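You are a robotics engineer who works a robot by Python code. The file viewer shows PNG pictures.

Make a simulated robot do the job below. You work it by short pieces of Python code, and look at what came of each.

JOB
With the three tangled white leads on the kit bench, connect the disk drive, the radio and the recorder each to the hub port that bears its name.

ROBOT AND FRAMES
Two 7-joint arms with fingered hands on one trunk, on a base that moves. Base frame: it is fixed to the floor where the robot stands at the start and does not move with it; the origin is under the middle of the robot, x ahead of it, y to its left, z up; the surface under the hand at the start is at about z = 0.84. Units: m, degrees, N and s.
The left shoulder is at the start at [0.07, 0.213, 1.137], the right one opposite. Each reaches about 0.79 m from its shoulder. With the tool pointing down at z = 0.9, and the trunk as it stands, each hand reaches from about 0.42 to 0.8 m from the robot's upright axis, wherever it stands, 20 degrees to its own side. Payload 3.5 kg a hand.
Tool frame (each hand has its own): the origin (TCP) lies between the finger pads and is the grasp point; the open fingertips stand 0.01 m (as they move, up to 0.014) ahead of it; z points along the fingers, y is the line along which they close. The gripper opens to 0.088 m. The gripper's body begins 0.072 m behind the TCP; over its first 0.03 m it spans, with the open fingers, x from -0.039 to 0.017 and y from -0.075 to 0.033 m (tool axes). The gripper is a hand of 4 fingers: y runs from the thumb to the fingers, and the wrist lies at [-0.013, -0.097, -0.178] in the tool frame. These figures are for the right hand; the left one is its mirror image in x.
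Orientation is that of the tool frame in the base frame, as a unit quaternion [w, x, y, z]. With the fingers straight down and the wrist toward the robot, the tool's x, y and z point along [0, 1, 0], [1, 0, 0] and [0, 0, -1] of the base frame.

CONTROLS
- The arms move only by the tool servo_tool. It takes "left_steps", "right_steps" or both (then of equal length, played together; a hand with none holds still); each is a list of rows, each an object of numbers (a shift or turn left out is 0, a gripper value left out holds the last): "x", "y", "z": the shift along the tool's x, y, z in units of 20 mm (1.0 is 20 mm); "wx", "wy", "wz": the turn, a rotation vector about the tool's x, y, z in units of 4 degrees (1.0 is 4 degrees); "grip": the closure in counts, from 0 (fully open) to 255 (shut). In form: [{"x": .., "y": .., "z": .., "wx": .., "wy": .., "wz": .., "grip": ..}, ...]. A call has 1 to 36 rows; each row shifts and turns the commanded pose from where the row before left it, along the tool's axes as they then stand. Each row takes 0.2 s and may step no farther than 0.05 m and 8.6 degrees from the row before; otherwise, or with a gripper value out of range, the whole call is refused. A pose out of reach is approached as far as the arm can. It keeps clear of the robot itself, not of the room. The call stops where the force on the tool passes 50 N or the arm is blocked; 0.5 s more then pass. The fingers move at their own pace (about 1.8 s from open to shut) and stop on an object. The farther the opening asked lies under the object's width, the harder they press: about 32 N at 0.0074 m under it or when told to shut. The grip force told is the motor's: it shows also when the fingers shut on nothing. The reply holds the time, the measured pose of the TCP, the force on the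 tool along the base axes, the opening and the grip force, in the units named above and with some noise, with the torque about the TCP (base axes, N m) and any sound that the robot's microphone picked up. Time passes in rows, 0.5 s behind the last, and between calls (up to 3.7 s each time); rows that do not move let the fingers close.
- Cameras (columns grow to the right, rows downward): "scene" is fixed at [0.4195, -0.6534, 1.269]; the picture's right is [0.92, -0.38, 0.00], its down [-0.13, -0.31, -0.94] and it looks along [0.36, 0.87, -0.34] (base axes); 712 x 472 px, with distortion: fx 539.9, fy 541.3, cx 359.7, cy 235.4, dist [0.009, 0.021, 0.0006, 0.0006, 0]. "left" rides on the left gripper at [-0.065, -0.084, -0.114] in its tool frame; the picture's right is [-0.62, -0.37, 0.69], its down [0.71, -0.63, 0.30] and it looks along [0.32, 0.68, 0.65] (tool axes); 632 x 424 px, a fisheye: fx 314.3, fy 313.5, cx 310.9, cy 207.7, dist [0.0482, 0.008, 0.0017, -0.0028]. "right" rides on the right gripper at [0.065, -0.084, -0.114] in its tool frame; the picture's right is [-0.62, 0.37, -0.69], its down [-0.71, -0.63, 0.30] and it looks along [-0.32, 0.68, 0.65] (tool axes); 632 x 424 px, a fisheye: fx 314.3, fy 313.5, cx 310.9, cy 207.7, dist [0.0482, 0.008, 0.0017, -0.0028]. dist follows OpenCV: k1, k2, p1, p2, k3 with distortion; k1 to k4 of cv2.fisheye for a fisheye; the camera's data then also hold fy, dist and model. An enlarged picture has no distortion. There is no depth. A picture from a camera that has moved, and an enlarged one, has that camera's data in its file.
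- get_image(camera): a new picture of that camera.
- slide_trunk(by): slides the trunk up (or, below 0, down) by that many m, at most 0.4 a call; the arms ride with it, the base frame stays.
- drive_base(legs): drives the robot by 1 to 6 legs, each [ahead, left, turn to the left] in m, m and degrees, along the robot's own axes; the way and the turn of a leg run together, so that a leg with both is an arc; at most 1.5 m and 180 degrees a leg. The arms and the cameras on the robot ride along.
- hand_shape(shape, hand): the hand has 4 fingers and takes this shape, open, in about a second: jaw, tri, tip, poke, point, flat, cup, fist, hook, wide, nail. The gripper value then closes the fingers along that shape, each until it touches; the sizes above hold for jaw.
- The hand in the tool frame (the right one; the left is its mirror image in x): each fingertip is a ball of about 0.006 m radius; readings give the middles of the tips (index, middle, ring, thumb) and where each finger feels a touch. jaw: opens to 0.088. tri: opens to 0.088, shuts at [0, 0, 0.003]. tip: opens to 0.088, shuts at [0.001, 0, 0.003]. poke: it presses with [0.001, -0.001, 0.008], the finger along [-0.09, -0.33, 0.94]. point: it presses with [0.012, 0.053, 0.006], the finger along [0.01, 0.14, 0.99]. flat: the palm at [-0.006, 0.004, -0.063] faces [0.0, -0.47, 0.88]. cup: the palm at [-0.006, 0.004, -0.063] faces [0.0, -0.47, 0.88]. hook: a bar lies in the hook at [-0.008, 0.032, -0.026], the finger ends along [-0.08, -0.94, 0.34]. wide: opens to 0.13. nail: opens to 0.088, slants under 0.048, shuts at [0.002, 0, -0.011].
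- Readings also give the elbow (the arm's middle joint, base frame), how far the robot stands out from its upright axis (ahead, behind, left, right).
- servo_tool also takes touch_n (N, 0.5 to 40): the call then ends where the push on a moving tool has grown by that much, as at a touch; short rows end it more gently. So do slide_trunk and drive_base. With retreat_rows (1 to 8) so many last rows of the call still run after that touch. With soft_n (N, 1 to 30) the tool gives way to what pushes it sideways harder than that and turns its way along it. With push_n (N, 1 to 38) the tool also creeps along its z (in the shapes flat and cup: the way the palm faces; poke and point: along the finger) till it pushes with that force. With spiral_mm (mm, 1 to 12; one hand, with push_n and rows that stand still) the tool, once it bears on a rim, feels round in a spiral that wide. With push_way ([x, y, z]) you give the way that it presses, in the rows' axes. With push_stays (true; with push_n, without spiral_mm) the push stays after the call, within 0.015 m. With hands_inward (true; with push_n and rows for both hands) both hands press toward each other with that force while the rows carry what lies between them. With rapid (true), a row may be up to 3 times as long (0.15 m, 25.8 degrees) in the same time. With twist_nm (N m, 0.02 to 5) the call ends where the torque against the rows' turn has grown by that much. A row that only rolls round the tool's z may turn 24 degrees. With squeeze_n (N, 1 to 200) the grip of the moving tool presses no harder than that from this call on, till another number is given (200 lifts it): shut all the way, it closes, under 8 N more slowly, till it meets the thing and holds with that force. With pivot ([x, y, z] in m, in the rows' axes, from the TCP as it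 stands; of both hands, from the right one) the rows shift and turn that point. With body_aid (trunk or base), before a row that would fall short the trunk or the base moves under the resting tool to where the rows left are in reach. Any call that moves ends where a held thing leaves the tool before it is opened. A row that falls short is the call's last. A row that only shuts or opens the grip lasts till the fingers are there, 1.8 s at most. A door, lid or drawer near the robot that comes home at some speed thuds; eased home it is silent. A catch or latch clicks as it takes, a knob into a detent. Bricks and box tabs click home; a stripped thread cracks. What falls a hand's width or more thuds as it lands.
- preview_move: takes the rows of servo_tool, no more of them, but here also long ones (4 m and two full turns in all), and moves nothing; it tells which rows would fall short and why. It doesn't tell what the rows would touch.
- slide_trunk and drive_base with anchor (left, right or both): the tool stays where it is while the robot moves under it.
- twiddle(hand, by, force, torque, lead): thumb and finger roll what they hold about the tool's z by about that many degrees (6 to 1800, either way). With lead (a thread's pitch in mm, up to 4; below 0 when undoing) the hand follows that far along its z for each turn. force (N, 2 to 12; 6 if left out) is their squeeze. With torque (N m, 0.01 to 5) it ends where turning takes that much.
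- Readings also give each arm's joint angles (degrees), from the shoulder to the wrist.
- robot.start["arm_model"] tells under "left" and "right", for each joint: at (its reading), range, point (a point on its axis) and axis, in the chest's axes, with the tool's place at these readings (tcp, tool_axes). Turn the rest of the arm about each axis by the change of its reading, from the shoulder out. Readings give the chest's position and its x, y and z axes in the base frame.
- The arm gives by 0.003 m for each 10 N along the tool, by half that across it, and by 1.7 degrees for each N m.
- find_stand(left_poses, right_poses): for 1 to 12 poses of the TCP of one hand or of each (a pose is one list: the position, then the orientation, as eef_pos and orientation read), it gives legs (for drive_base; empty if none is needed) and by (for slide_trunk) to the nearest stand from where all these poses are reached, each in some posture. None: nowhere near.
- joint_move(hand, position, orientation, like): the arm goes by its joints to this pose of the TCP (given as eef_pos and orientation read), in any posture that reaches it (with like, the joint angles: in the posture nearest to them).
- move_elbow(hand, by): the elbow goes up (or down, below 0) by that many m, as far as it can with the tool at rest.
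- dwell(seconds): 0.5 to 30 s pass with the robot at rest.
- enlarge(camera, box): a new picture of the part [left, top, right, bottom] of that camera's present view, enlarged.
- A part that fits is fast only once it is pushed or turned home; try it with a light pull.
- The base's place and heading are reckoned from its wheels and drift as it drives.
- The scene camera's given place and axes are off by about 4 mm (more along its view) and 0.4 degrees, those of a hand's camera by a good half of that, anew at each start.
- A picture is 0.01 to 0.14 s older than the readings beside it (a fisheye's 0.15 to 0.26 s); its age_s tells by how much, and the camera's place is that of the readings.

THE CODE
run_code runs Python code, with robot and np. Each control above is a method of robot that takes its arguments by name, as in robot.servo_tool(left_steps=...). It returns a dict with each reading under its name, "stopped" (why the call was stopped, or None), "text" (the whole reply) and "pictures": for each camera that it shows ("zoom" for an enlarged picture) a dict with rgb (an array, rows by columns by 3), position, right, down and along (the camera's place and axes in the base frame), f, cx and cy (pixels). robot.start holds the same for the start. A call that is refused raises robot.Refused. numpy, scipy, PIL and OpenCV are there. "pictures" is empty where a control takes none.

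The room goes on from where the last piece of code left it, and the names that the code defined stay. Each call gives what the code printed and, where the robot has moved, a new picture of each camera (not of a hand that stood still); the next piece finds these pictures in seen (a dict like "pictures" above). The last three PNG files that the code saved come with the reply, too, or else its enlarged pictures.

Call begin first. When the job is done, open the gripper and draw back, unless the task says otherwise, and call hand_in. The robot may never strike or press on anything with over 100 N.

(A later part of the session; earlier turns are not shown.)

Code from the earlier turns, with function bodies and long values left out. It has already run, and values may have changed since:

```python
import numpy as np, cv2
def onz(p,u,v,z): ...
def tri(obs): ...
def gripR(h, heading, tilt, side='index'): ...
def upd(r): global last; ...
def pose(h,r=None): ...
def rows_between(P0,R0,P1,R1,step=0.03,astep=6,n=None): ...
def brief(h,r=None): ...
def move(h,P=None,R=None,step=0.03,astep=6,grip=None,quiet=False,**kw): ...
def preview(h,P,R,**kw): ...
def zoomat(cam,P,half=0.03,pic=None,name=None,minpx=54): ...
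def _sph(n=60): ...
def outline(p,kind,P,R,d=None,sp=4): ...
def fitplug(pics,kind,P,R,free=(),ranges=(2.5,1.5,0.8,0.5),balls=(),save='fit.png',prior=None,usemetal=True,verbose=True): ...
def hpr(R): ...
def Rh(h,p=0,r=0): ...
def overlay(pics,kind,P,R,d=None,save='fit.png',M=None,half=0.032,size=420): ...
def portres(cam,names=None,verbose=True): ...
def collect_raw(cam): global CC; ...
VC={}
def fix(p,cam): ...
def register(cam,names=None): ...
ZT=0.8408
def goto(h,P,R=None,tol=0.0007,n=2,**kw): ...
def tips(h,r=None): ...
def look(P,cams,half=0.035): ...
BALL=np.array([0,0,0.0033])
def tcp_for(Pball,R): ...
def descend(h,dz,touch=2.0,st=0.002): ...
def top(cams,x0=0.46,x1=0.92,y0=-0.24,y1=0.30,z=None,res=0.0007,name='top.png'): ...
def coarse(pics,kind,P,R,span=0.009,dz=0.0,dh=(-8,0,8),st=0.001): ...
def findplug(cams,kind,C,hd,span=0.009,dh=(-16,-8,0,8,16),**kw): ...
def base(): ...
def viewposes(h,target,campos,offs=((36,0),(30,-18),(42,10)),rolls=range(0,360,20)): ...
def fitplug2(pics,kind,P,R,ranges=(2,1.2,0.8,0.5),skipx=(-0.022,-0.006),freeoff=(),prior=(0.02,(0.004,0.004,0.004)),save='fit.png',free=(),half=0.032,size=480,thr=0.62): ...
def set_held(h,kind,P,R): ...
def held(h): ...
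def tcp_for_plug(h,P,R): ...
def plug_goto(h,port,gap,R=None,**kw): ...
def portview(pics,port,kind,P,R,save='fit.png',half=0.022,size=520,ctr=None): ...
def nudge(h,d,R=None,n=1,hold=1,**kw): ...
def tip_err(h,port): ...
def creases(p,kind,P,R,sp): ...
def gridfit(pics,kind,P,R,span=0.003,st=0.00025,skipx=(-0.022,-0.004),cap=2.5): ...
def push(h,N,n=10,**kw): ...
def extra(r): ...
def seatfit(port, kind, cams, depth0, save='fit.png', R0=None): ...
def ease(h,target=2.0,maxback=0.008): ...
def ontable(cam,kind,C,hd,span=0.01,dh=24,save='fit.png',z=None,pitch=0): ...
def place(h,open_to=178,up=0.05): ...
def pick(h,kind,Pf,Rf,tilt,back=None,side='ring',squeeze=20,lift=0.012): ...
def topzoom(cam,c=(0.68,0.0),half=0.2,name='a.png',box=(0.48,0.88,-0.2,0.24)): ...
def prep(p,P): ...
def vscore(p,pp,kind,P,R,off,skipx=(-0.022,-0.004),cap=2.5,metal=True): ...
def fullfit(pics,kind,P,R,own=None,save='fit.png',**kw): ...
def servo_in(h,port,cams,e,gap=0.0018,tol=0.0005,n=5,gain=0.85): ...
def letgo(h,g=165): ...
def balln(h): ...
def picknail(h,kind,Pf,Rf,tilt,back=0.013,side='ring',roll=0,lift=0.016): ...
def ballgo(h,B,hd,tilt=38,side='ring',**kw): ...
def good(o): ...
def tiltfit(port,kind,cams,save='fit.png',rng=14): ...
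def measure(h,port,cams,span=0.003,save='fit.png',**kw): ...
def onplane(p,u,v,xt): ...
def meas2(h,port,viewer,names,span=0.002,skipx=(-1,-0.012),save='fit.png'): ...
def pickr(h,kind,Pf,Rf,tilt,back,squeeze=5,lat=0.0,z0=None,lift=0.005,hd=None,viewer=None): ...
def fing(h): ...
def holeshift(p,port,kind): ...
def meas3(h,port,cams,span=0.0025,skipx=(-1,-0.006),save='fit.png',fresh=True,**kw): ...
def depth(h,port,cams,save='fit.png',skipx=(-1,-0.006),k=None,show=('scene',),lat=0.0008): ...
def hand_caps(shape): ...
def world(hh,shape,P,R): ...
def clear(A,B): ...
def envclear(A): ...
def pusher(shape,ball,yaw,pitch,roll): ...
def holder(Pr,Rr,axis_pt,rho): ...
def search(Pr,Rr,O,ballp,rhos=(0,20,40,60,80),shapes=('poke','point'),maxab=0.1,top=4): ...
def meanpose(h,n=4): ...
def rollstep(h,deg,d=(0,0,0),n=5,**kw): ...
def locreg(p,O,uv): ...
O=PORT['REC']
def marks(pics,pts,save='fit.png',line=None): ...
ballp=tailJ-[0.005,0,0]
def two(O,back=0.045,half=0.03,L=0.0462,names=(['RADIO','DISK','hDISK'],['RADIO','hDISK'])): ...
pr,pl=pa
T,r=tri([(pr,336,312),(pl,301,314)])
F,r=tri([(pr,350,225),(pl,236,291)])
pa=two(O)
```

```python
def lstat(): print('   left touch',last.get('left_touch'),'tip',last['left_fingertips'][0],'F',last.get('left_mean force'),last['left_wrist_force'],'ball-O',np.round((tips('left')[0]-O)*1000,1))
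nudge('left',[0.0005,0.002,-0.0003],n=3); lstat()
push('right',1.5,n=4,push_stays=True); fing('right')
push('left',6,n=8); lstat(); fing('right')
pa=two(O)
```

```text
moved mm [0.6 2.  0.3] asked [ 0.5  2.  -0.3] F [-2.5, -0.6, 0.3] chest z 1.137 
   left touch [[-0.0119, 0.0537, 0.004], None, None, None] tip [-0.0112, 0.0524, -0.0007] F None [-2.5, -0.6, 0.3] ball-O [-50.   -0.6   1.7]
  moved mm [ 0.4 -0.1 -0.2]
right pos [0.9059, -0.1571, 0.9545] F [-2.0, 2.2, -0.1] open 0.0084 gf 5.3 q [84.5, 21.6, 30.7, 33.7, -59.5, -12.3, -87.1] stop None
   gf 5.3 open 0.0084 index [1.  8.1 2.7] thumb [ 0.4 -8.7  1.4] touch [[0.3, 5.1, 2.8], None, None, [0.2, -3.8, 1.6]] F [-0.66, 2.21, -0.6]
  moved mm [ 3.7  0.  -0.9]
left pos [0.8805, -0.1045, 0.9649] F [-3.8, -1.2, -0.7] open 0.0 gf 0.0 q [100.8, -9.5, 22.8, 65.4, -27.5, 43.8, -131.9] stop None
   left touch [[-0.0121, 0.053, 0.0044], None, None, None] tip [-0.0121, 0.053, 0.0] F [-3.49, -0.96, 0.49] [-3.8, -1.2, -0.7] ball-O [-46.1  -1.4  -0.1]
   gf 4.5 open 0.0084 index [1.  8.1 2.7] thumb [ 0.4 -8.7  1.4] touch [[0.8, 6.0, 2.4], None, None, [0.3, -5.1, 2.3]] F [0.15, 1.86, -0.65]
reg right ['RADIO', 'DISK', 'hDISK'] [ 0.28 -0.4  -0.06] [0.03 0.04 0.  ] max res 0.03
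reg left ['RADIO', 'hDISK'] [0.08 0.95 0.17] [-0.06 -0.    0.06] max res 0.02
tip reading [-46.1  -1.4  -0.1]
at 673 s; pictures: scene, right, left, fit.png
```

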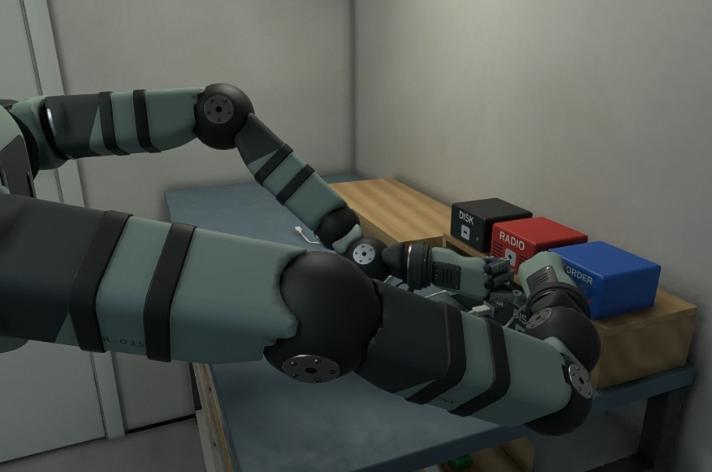

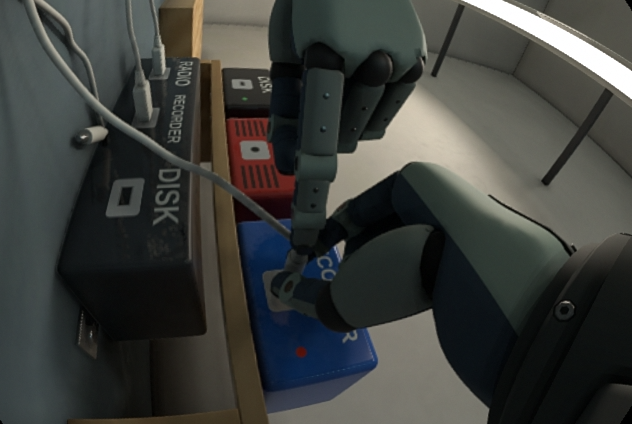

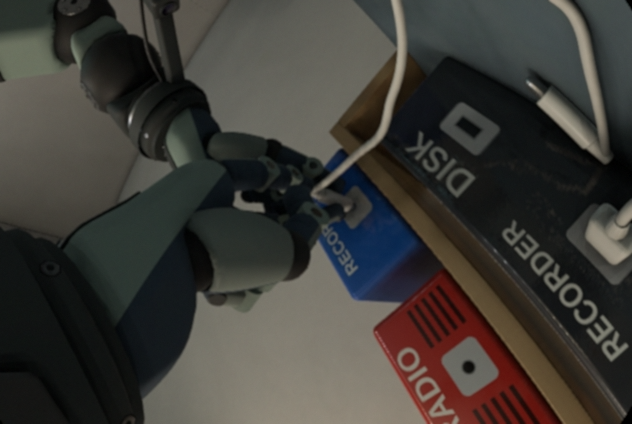

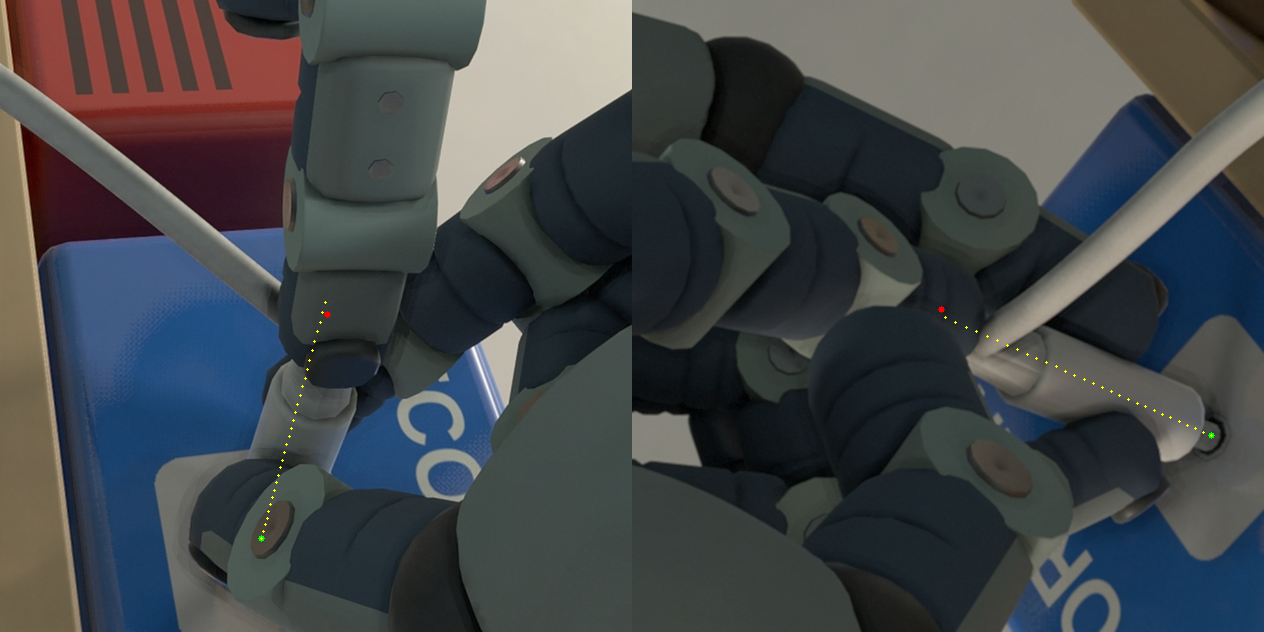

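```python
r=push('left',9,n=10); lstat(); fing('right')
if 'heard' not in r['text']:
    r=push('left',15,n=10); lstat(); fing('right')
pa=two(O,L=0.0372)
```

```text
moved mm [ 2.3 -0.2 -0.3]
left pos [0.8828, -0.1047, 0.9646] F [-9.2, -0.6, 1.6] open 0.0 gf 0.1 q [100.1, -9.7, 22.5, 63.4, -27.5, 42.2, -131.2] stop None
   left touch [[-0.0118, 0.053, 0.0024], None, None, None] tip [-0.0121, 0.053, 0.0] F [-7.15, -0.58, 0.53] [-9.2, -0.6, 1.6] ball-O [-44.4  -1.6  -0.5]
   gf 5.2 open 0.0083 index [1.  8.1 2.7] thumb [ 0.5 -9.6  2.3] touch [[-0.4, 4.0, 3.1], None, None, [0.0, -4.8, 2.4]] F [-0.26, 1.35, -1.52]
  moved mm [ 6.5 -1.7  0.2]
left pos [0.8893, -0.1064, 0.9648] F [-10.5, -0.2, 0.2] open 0.0 gf 0.1 q [99.4, -9.8, 22.1, 61.4, -27.4, 40.7, -130.5] stop None
  > heard: snap
   left touch [[-0.0124, 0.0536, 0.0026], None, None, None] tip [-0.0121, 0.053, 0.0] F [-12.35, 0.31, 0.44] [-10.5, -0.2, 0.2] ball-O [-38.1  -3.3  -0.2]
   gf 4.7 open 0.0083 index [1.  8.1 2.7] thumb [ 0.5 -9.6  2.3] touch [[-0.1, 3.8, 3.3], None, None, [0.4, -5.4, 1.8]] F [0.23, 0.35, -1.75]
reg right ['RADIO', 'DISK', 'hDISK'] [-0.3  -0.27  0.03] [-0.05 -0.05 -0.01] max res 0.02
reg left ['RADIO', 'hDISK'] [-0.58  0.29  0.95] [-0.01 -0.07  0.01] max res 0.03
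tip reading [-38.1  -3.3  -0.2]
at 678 s; pictures: scene, right, left, fit.png
```

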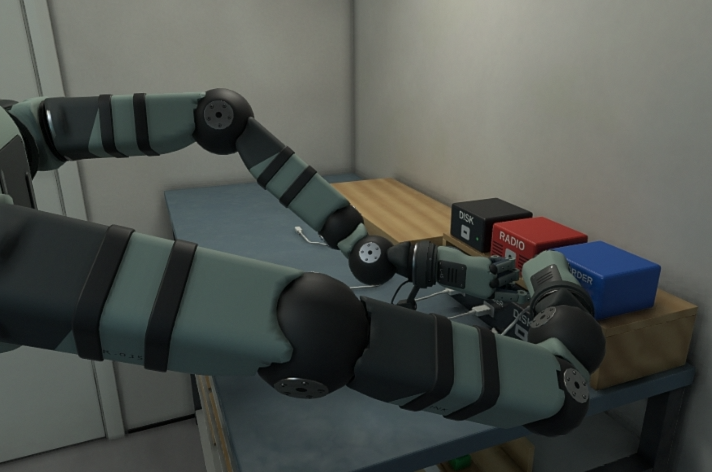

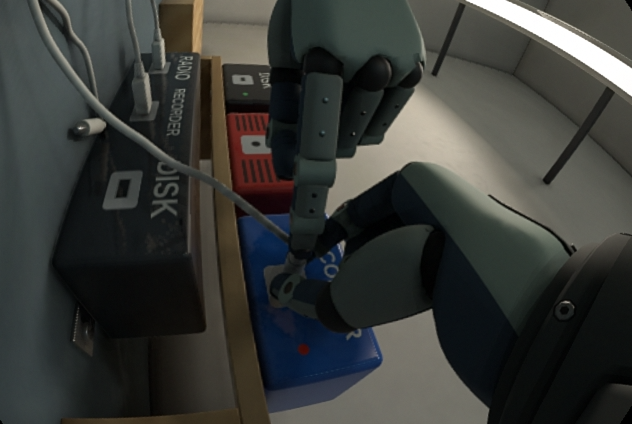

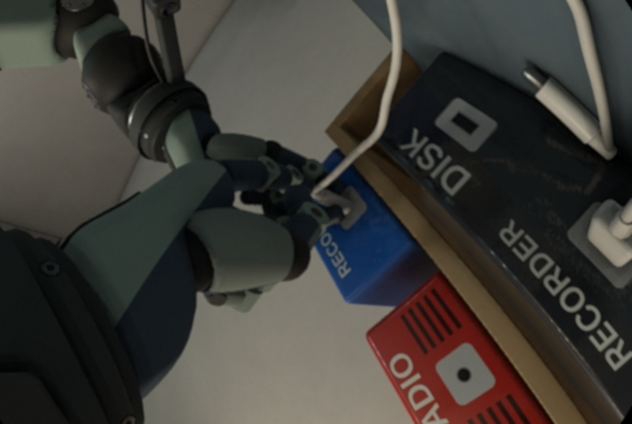

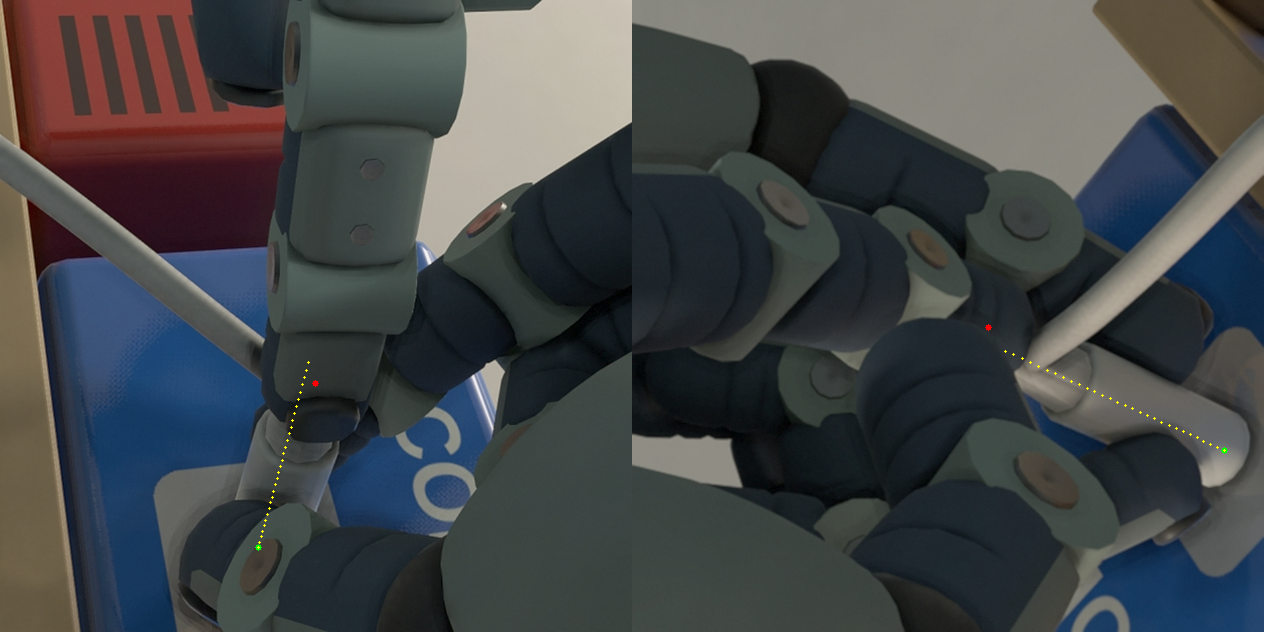

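```python
nudge('left',[-0.012,0,0],n=8); lstat(); fing('right')
upd(robot.servo_tool(right_steps=[{'grip':190},{},{}])); fing('right'); extra(last)
P,R=pusher('point',ballp+[-0.06,0.02,0.01],-5,0,0); move('left',P,R,step=0.008); extra(last)
Pt,Rt=pose('right'); move('right',Pt-Rt[:,2]*0.02-Rt[:,0]*0.012,step=0.005); extra(last)
P,R=pusher('point',ballp+[-0.09,0.17,0.09],-5,0,0); move('left',P,R,step=0.02); extra(last)
ballgo('right',[0.85,-0.19,1.02],0,50,step=0.015); upd(robot.dwell(seconds=0.6))
VC.clear(); pics=look(O-[0.018,0,0],['right','scene'],half=0.045)
```

```text
moved mm [-7.3  2.9  1.4] asked [-12.   0.   0.] F [-0.2, 0.5, 0.3] chest z 1.138 
   left touch None tip [-0.0113, 0.052, -0.0002] F None [-0.2, 0.5, 0.3] ball-O [-44.7   0.6   2.1]
   gf 4.9 open 0.0088 index [0.9 6.5 2.7] thumb [ 0.5 -9.6  2.3] touch [[0.3, 4.6, 1.6], None, None, [-0.2, -4.7, 1.8]] F [-1.3, 2.0, -0.8]
   gf 0.0 open 0.0228 index [-0.5 17.4  3.5] thumb [ -0.4 -17.2   1.5] touch None F [-0.29, 0.58, -0.16]
left pos [0.8133, -0.0884, 0.9729] F [1.0, 0.5, -0.9] open 0.0806 gf 0.1 q [110.3, -8.9, 20.0, 88.6, -35.7, 58.4, -138.1] stop None
  err mm [ 0.2 -1.  -0.7] deg 0.37
right pos [0.9063, -0.1699, 0.9714] F [0.3, 0.2, 0.4] open 0.0228 gf 0.1 q [87.6, 22.8, 27.4, 35.4, -60.9, -11.3, -84.9] stop None
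  err mm [ 0.8 -0.6  0.1] deg 0.15
left pos [0.7825, 0.0636, 1.0553] F [0.4, -0.1, 0.1] open 0.0806 gf 0.1 q [127.7, 1.8, -4.5, 111.3, -73.1, 49.6, -155.1] stop None
  err mm [-0.6  1.   1.7] deg 0.3
right pos [0.8462, -0.1883, 1.0212] F [-0.7, -0.1, -0.2] open 0.0228 gf 0.0 q [130.6, 12.6, -4.3, 81.1, -43.1, -6.7, -100.0] stop None
  err mm [-1.3  1.7 -0.9] deg 0.54
at 692 s; pictures: scene, right, left, 1548_zoom.png, 1550_zoom.png
```

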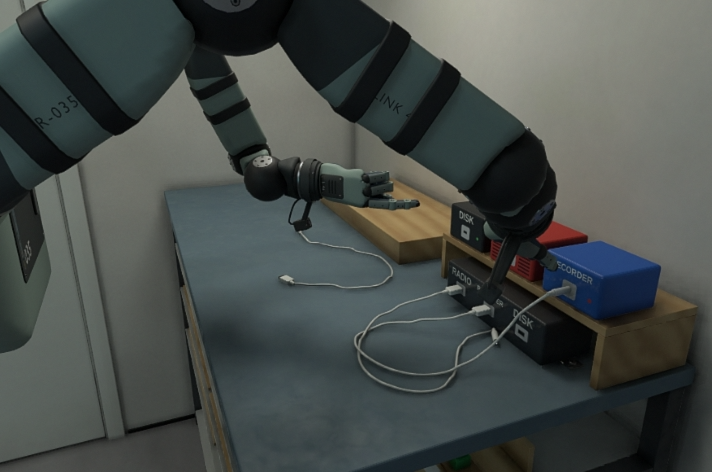

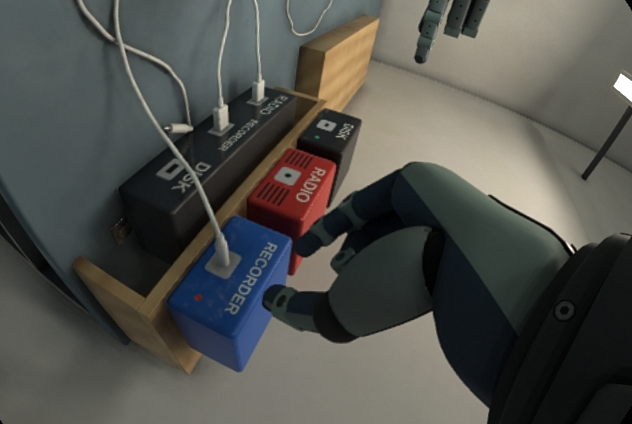

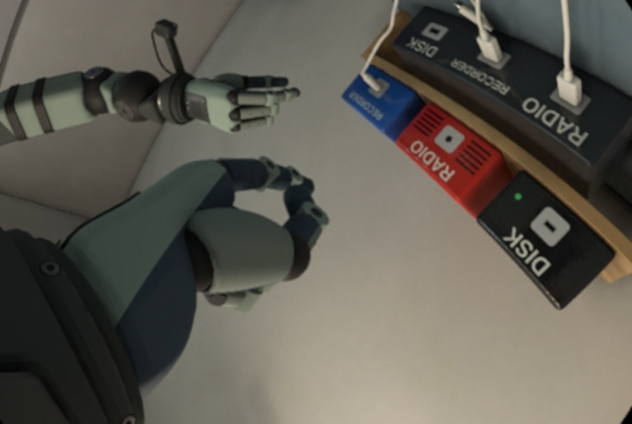

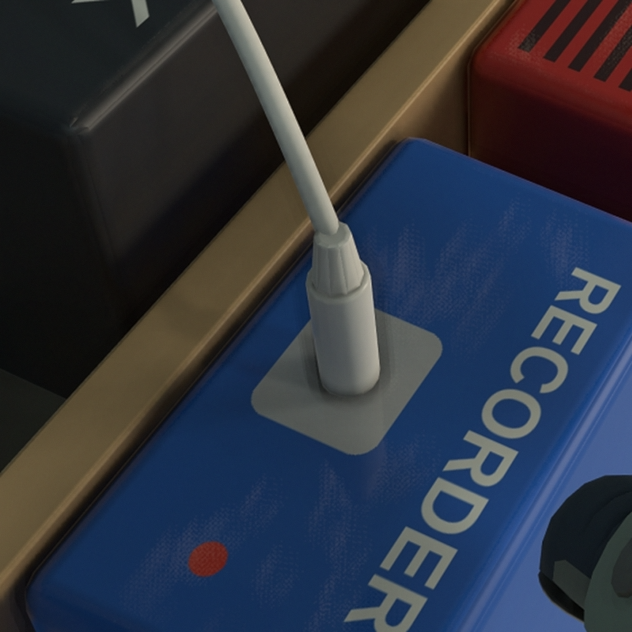

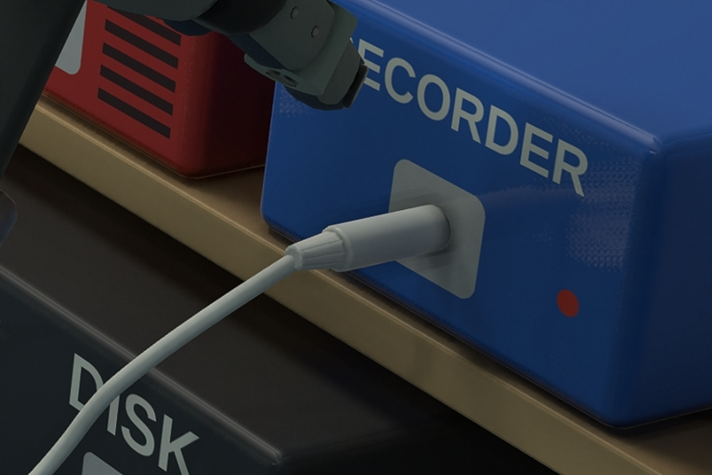

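```python
register('right',['RADIO','DISK']); seatfit('REC','J',['right','scene'],0,save='seat.png')
ballgo('right',[0.76,-0.08,1.03],-30,20,step=0.02); upd(robot.dwell(seconds=0.6)); VC.clear()
top(['right','scene'],x0=0.58,x1=0.92,y0=-0.24,y1=0.14,res=0.0005)
```

```text
reg right ['RADIO', 'DISK'] [-0.06  0.01 -0.08] [-0.02  0.04  0.06] max res 0.04
REC gap mm 0.0 heading 1.0 pitch -1.0 score 0.77
right pos [0.7593, -0.0811, 1.0329] F [-0.5, 0.1, -0.7] open 0.0228 gf 0.1 q [147.2, -3.9, 9.8, 96.5, -14.7, -11.7, -48.8] stop None
  err mm [ 0.3 -1.7 -0.2] deg 0.45
at 696 s; pictures: scene, right, seat.png, top.png
```

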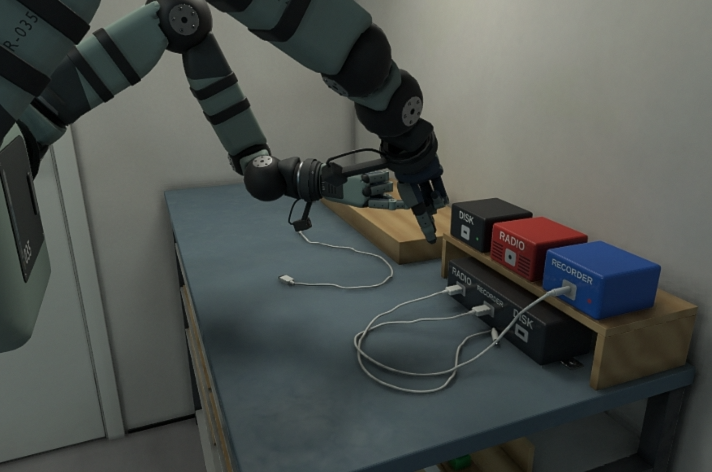

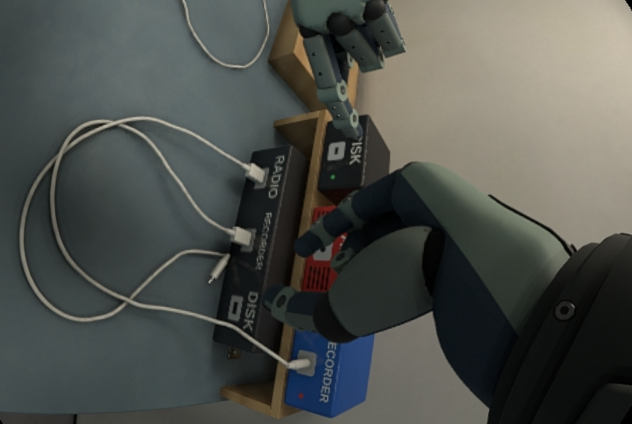

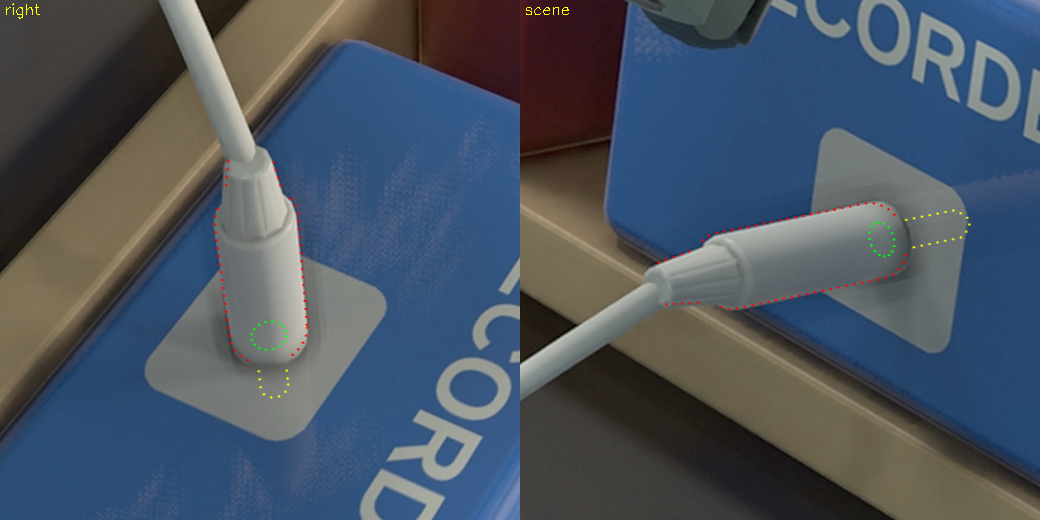

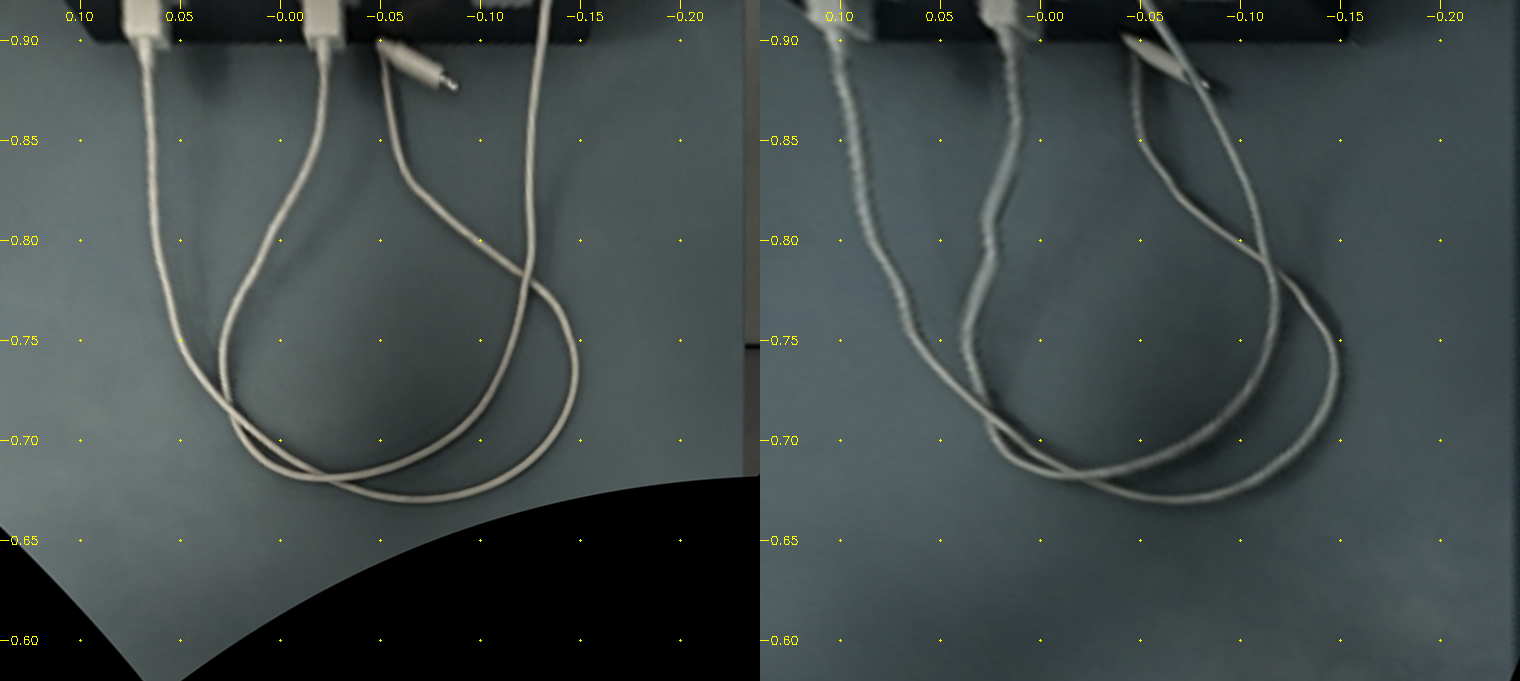

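```python
h='right'
upd(robot.servo_tool(right_steps=[{'grip':208},{}]))
Cc=np.array([0.838,-0.060,ZT])
ballgo(h,Cc+[-0.01,0,0.07],8,50,step=0.015); upd(robot.dwell(seconds=0.6))
z=zoomat('right',Cc,0.05); zs=zoomat('scene',Cc,0.05)
marks([z,zs],[(Cc+[0,0,0.002],(255,0,0)),(Cc+[0,0.005,0.002],(0,255,0)),(Cc+[0,-0.005,0.002],(0,0,255))])
```

```text
right pos [0.8274, -0.0597, 0.9122] F [-0.5, -0.4, 0.6] open 0.0154 gf 0.1 q [116.0, -0.7, 1.0, 78.8, -42.1, 6.5, -102.0] stop None
  err mm [ 1.9  0.7 -0.7] deg 0.38
at 700 s; pictures: scene, right, fit.png
```

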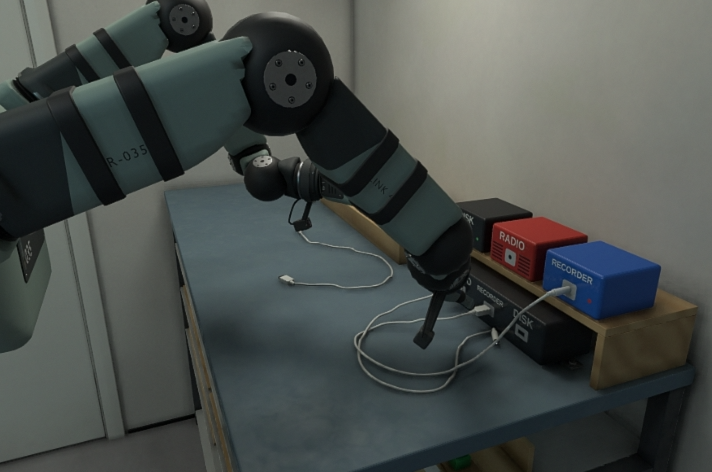

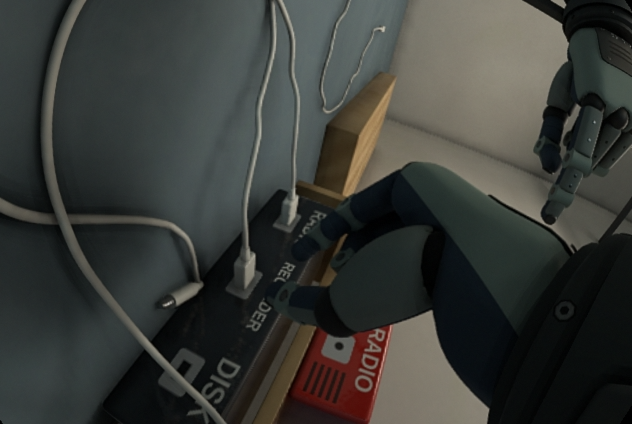

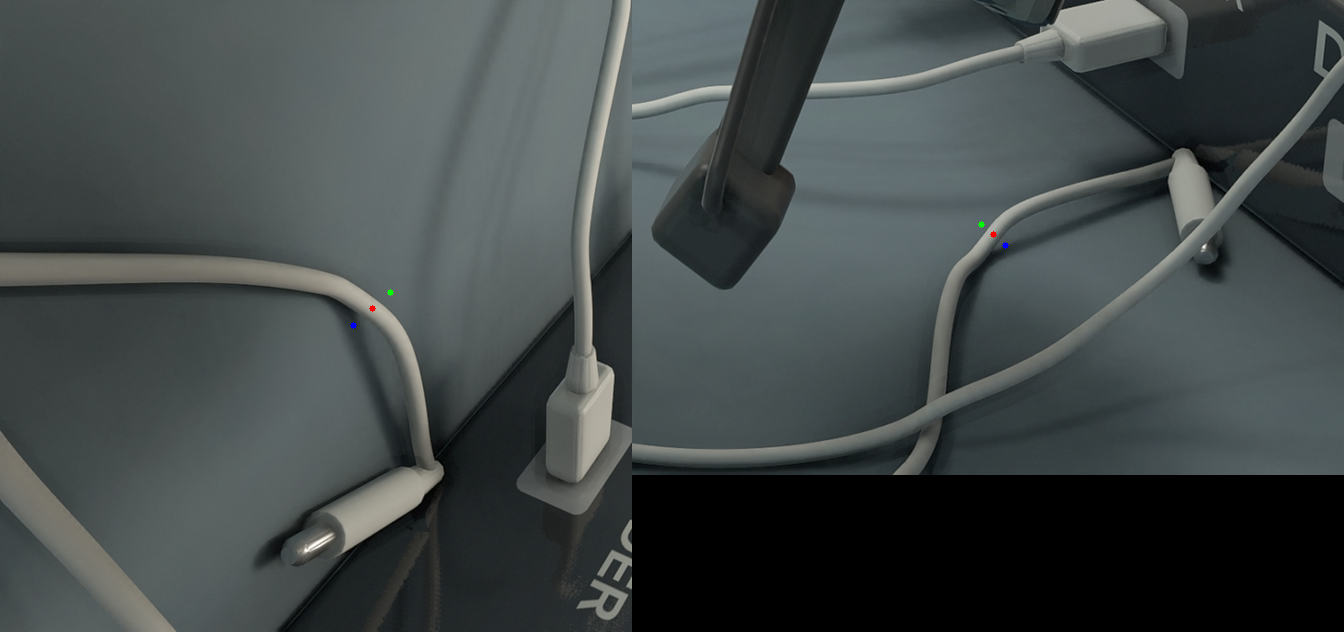

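```python
R=gripR(h,10,50,'ring'); goto(h,Cc+[0,0,0.018]-R@BALL,R,step=0.008,tol=0.001,touch_n=3)
r=descend(h,0.016,touch=1.5,st=0.0015); upd(robot.dwell(seconds=0.5)); print(np.round(tips(h)[[0,3]],4)); fing(h)
if tips(h)[[0,3],2].mean()<ZT+0.009:
    P,R=pose(h); dn=[float(a) for a in R.T@np.array([0,0,-1.])]
    upd(robot.servo_tool(right_steps=[{},{'grip':255},{},{},{}],squeeze_n=4,push_n=1.2,push_way=dn)); fing(h)
    P,R=pose(h); r=upd(robot.servo_tool(right_steps=rows_between(P,R,P+[-0.04,0.0,0],R,step=0.004),push_n=1.2,push_way=dn)); brief(h); extra(r); fing(h)
z=look([0.83,-0.065,ZT],['right','scene'],half=0.07)
```

```text
right pos [0.8357, -0.0605, 0.8605] F [-0.2, -0.1, 0.2] open 0.0154 gf 0.1 q [106.0, -0.4, 0.5, 69.6, -43.8, 5.9, -104.5] stop None
  err mm [ 0.2 -0.1 -0.4] deg 0.34
right pos [0.8355, -0.0599, 0.8483] F [-0.1, 0.2, 1.4] open 0.0154 gf 0.0 q [103.9, -0.4, 0.4, 68.0, -43.8, 6.3, -104.7] stop stopped in row 11 (right hand): the force on the tool changed by as much as was asked; the commanded pose now lies on the row's line, as far along as the tool got
[[ 0.8352 -0.0456  0.8466]
 [ 0.8398 -0.0747  0.8459]]
   gf 0.0 open 0.0154 index [-0.1 14.   2.8] thumb [  0.8 -15.4   3. ] touch None F [-0.3, -0.13, 0.63]
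   gf 3.0 open 0.0001 index [1.8 6.7 4.6] thumb [ 0.4 -5.1  4.4] touch [[3.7, 9.9, 10.1], None, None, None] F [-0.66, 0.19, 1.21]
right pos [0.7949, -0.0602, 0.8487] F [0.9, 0.0, 0.9] open 0.0001 gf 3.3 q [109.1, -1.3, -1.0, 82.1, -45.9, 13.4, -110.2] stop None
   gf 3.3 open 0.0001 index [1.8 6.7 4.6] thumb [ 0.4 -5.1  4.4] touch [[4.3, 9.3, 9.2], None, None, None] F [0.9, 0.0, 0.9]
at 711 s; pictures: scene, right, 1580_zoom.png, 1582_zoom.png
```

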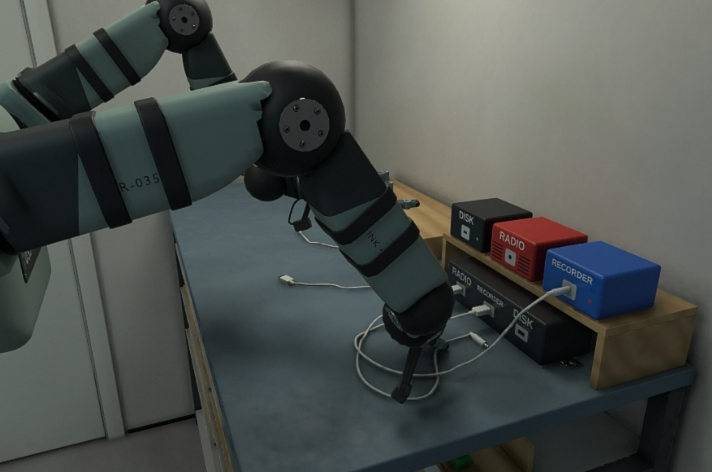

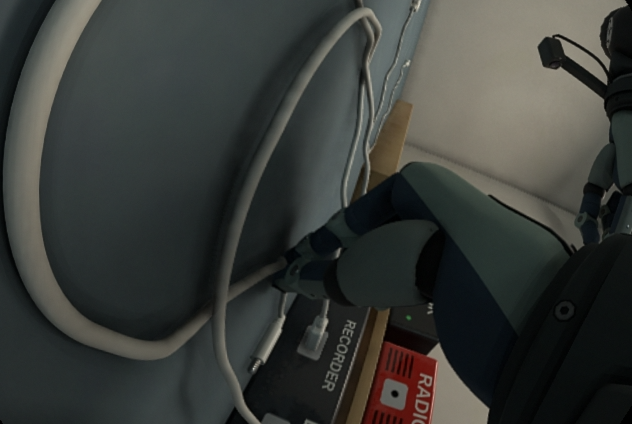

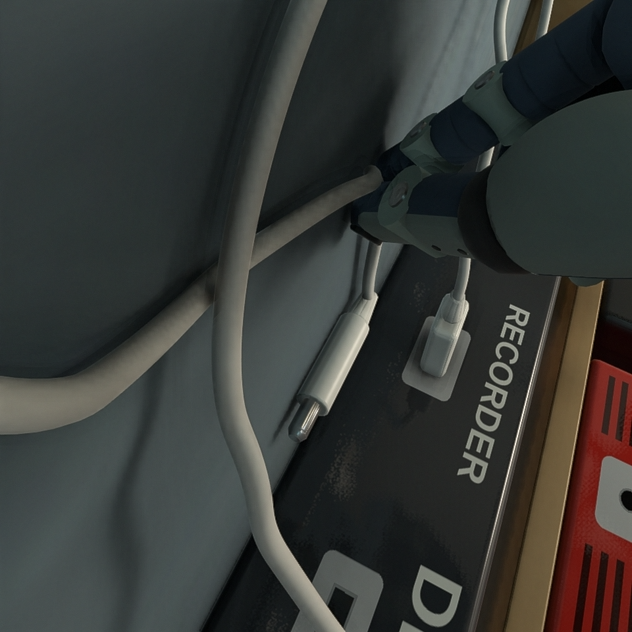

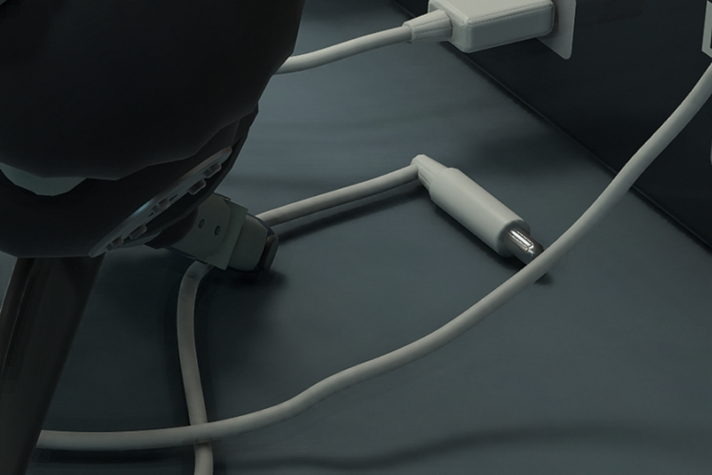

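```python
P,R=pose(h); r=upd(robot.servo_tool(right_steps=rows_between(P,R,P+[-0.047,0.004,0],R,step=0.004),push_n=1.2,push_way=dn)); brief(h); extra(r); fing(h)
upd(robot.servo_tool(right_steps=[{'grip':200},{},{}])); P,R=pose(h); move(h,P+[0,0,0.02],step=0.005); extra(last)
ballgo(h,[0.79,-0.07,0.93],-30,45,step=0.015); upd(robot.dwell(seconds=0.6))
z=look([0.81,-0.075,ZT],['right','scene'],half=0.07)
```

```text
right pos [0.7491, -0.0555, 0.8482] F [-0.3, 0.0, 0.9] open 0.0001 gf 2.7 q [113.0, -2.5, -1.4, 95.4, -48.4, 20.6, -116.6] stop None
   gf 2.7 open 0.0001 index [1.8 6.7 4.6] thumb [ 0.4 -5.1  4.4] touch [[3.2, 9.0, 9.9], None, None, None] F [-0.3, 0.0, 0.9]
right pos [0.7475, -0.0562, 0.8693] F [0.6, -0.7, 0.1] open 0.0175 gf 0.0 q [116.6, -2.7, -1.5, 97.6, -48.2, 19.7, -115.5] stop None
  err mm [-1.8 -0.7  1.1] deg 0.11
right pos [0.7894, -0.068, 0.9337] F [-0.2, 0.8, -0.7] open 0.0175 gf 0.1 q [131.5, -10.7, 17.2, 100.7, 5.8, 25.8, -60.0] stop None
  err mm [1.4 0.8 1.4] deg 0.38
at 719 s; pictures: scene, right, 1590_zoom.png, 1592_zoom.png
```

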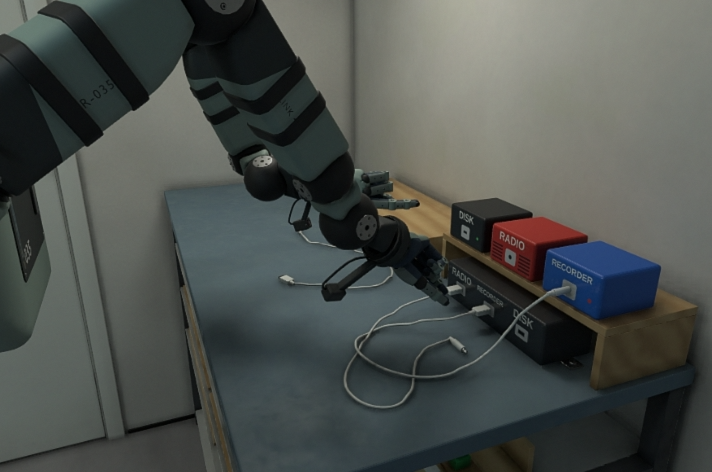

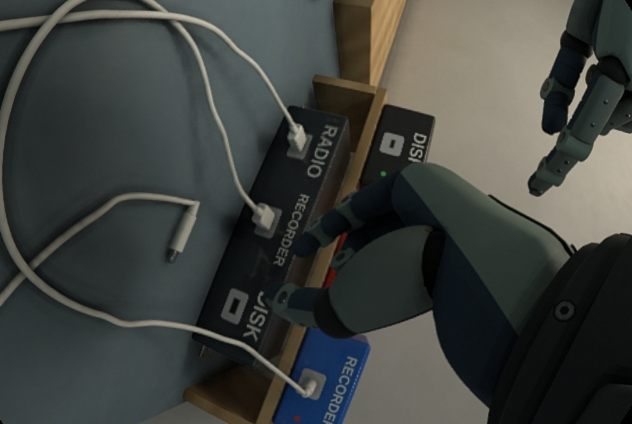

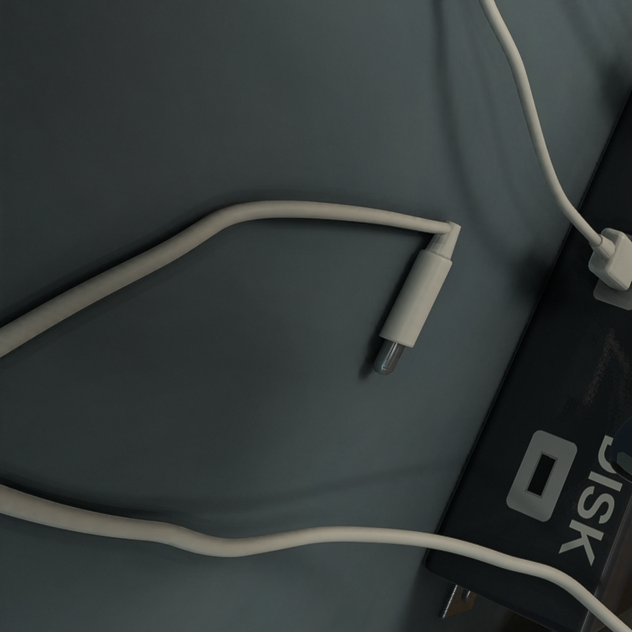

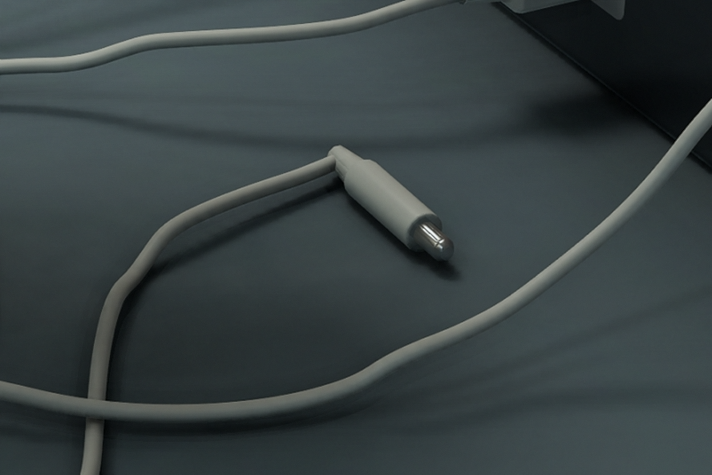

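```python
pr,ps=z
a=onz(pr,385,366,ZT+0.00475); b=onz(pr,452,224,ZT+0.00475); d=(a-b)/np.linalg.norm(a-b); hd=np.degrees(np.arctan2(d[1],d[0])); print(a,b,hd,np.linalg.norm(a-b))
C=b+d*0.024
PB,RB=ontable('right','B',C,round(hd),span=0.005,dh=8)
R=gripR('right',hpr(RB)[0],25,'ring'); print(preview('right',C+[0,0,0.03]-R@BALL,R))
```

```text
[ 0.819  -0.0905  0.8456] [ 0.8181 -0.048   0.8456] -88.8629939629139 0.04250974291634512
centre [ 0.8183 -0.0707  0.8456] heading -89.0 score 0.92
right hand would fall short: row 11 (row 11: the arm would meet the other arm; short by 0.006 m and 6.0 degrees; the last pose is in reach with the trunk moved by -0.05 m; with body_aid the robot looks for a place from which the rows are in reach)
right fingertips at the last pose, as now bent (base frame): [[0.835, -0.071, 0.874], [0.816, -0.06, 0.917], [0.813, -0.07, 0.929], [0.803, -0.072, 0.875]]
at 719 s; pictures: scene, fit.png
```

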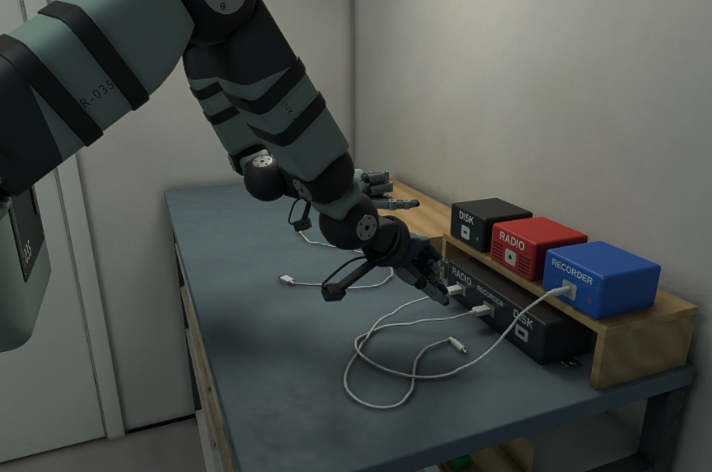

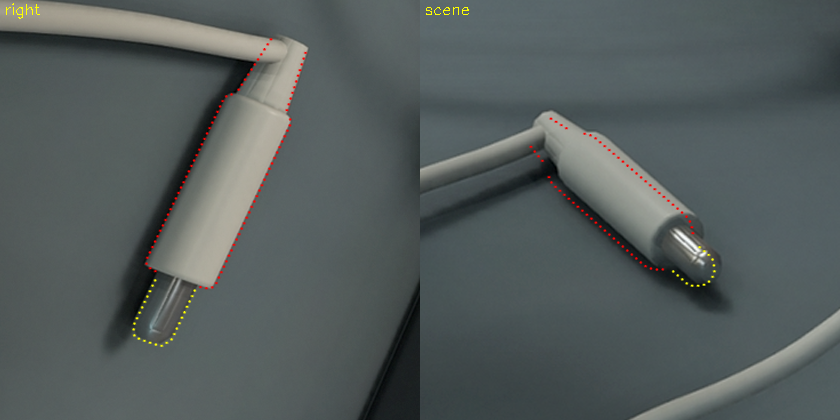

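```python
P,R=pose('left'); move('left',P+[-0.03,0.17,0.02],step=0.025); extra(last)
C=np.array([0.819,-0.0707,ZT]); R=gripR(h,-89,25,'ring')
print(preview(h,C+[0,0,0.02]-R@BALL,R))
move(h,C+[0,0,0.06]-R@BALL,R,step=0.015); extra(last)
goto(h,C+[0,0,0.019]-R@BALL,R,step=0.008,tol=0.001,touch_n=3)
r=descend(h,0.016,touch=1.5,st=0.0015); upd(robot.dwell(seconds=0.5)); print(np.round(tips(h)[[0,3]],4)); fing(h)
z=look(C,['right','scene'],half=0.05)
```

```text
left pos [0.7526, 0.2321, 1.073] F [-0.9, -0.5, -0.2] open 0.0806 gf 0.1 q [137.8, 36.1, -13.7, 114.7, -70.8, 16.3, -166.8] stop None
  err mm [-0.6 -3.7 -0.2] deg 0.0
every row is in reach
right fingertips at the last pose, as now bent (base frame): [[0.835, -0.071, 0.859], [0.816, -0.06, 0.902], [0.813, -0.069, 0.915], [0.803, -0.072, 0.86]]
right pos [0.8202, -0.0696, 0.903] F [0.2, 0.0, -0.2] open 0.0175 gf 0.1 q [107.6, -18.6, 36.5, 50.4, 60.0, -6.2, -25.8] stop None
  err mm [ 1.2 -0.3 -0.8] deg 0.44
right pos [0.8186, -0.0694, 0.8615] F [-1.0, -0.3, -0.2] open 0.0175 gf 0.1 q [102.5, -19.1, 34.4, 49.2, 57.7, -2.8, -23.6] stop None
  err mm [-0.4 -0.1 -1.3] deg 0.27
right pos [0.8197, -0.0695, 0.8508] F [-0.4, 0.0, 0.4] open 0.0165 gf 0.0 q [100.5, -19.8, 33.4, 47.4, 57.1, -2.6, -23.5] stop stopped in row 10 (right hand): the force on the tool changed by as much as was asked; the commanded pose now lies on the row's line, as far along as the tool got
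[[ 0.8349 -0.0712  0.8474]
 [ 0.8035 -0.0711  0.8479]]
   gf 0.1 open 0.0164 index [-0.3 15.1  4. ] thumb [  0.1 -16.3   3.2] touch None F [-0.16, 0.04, -0.42]
at 731 s; pictures: scene, right, left, 1609_zoom.png, 1611_zoom.png
```

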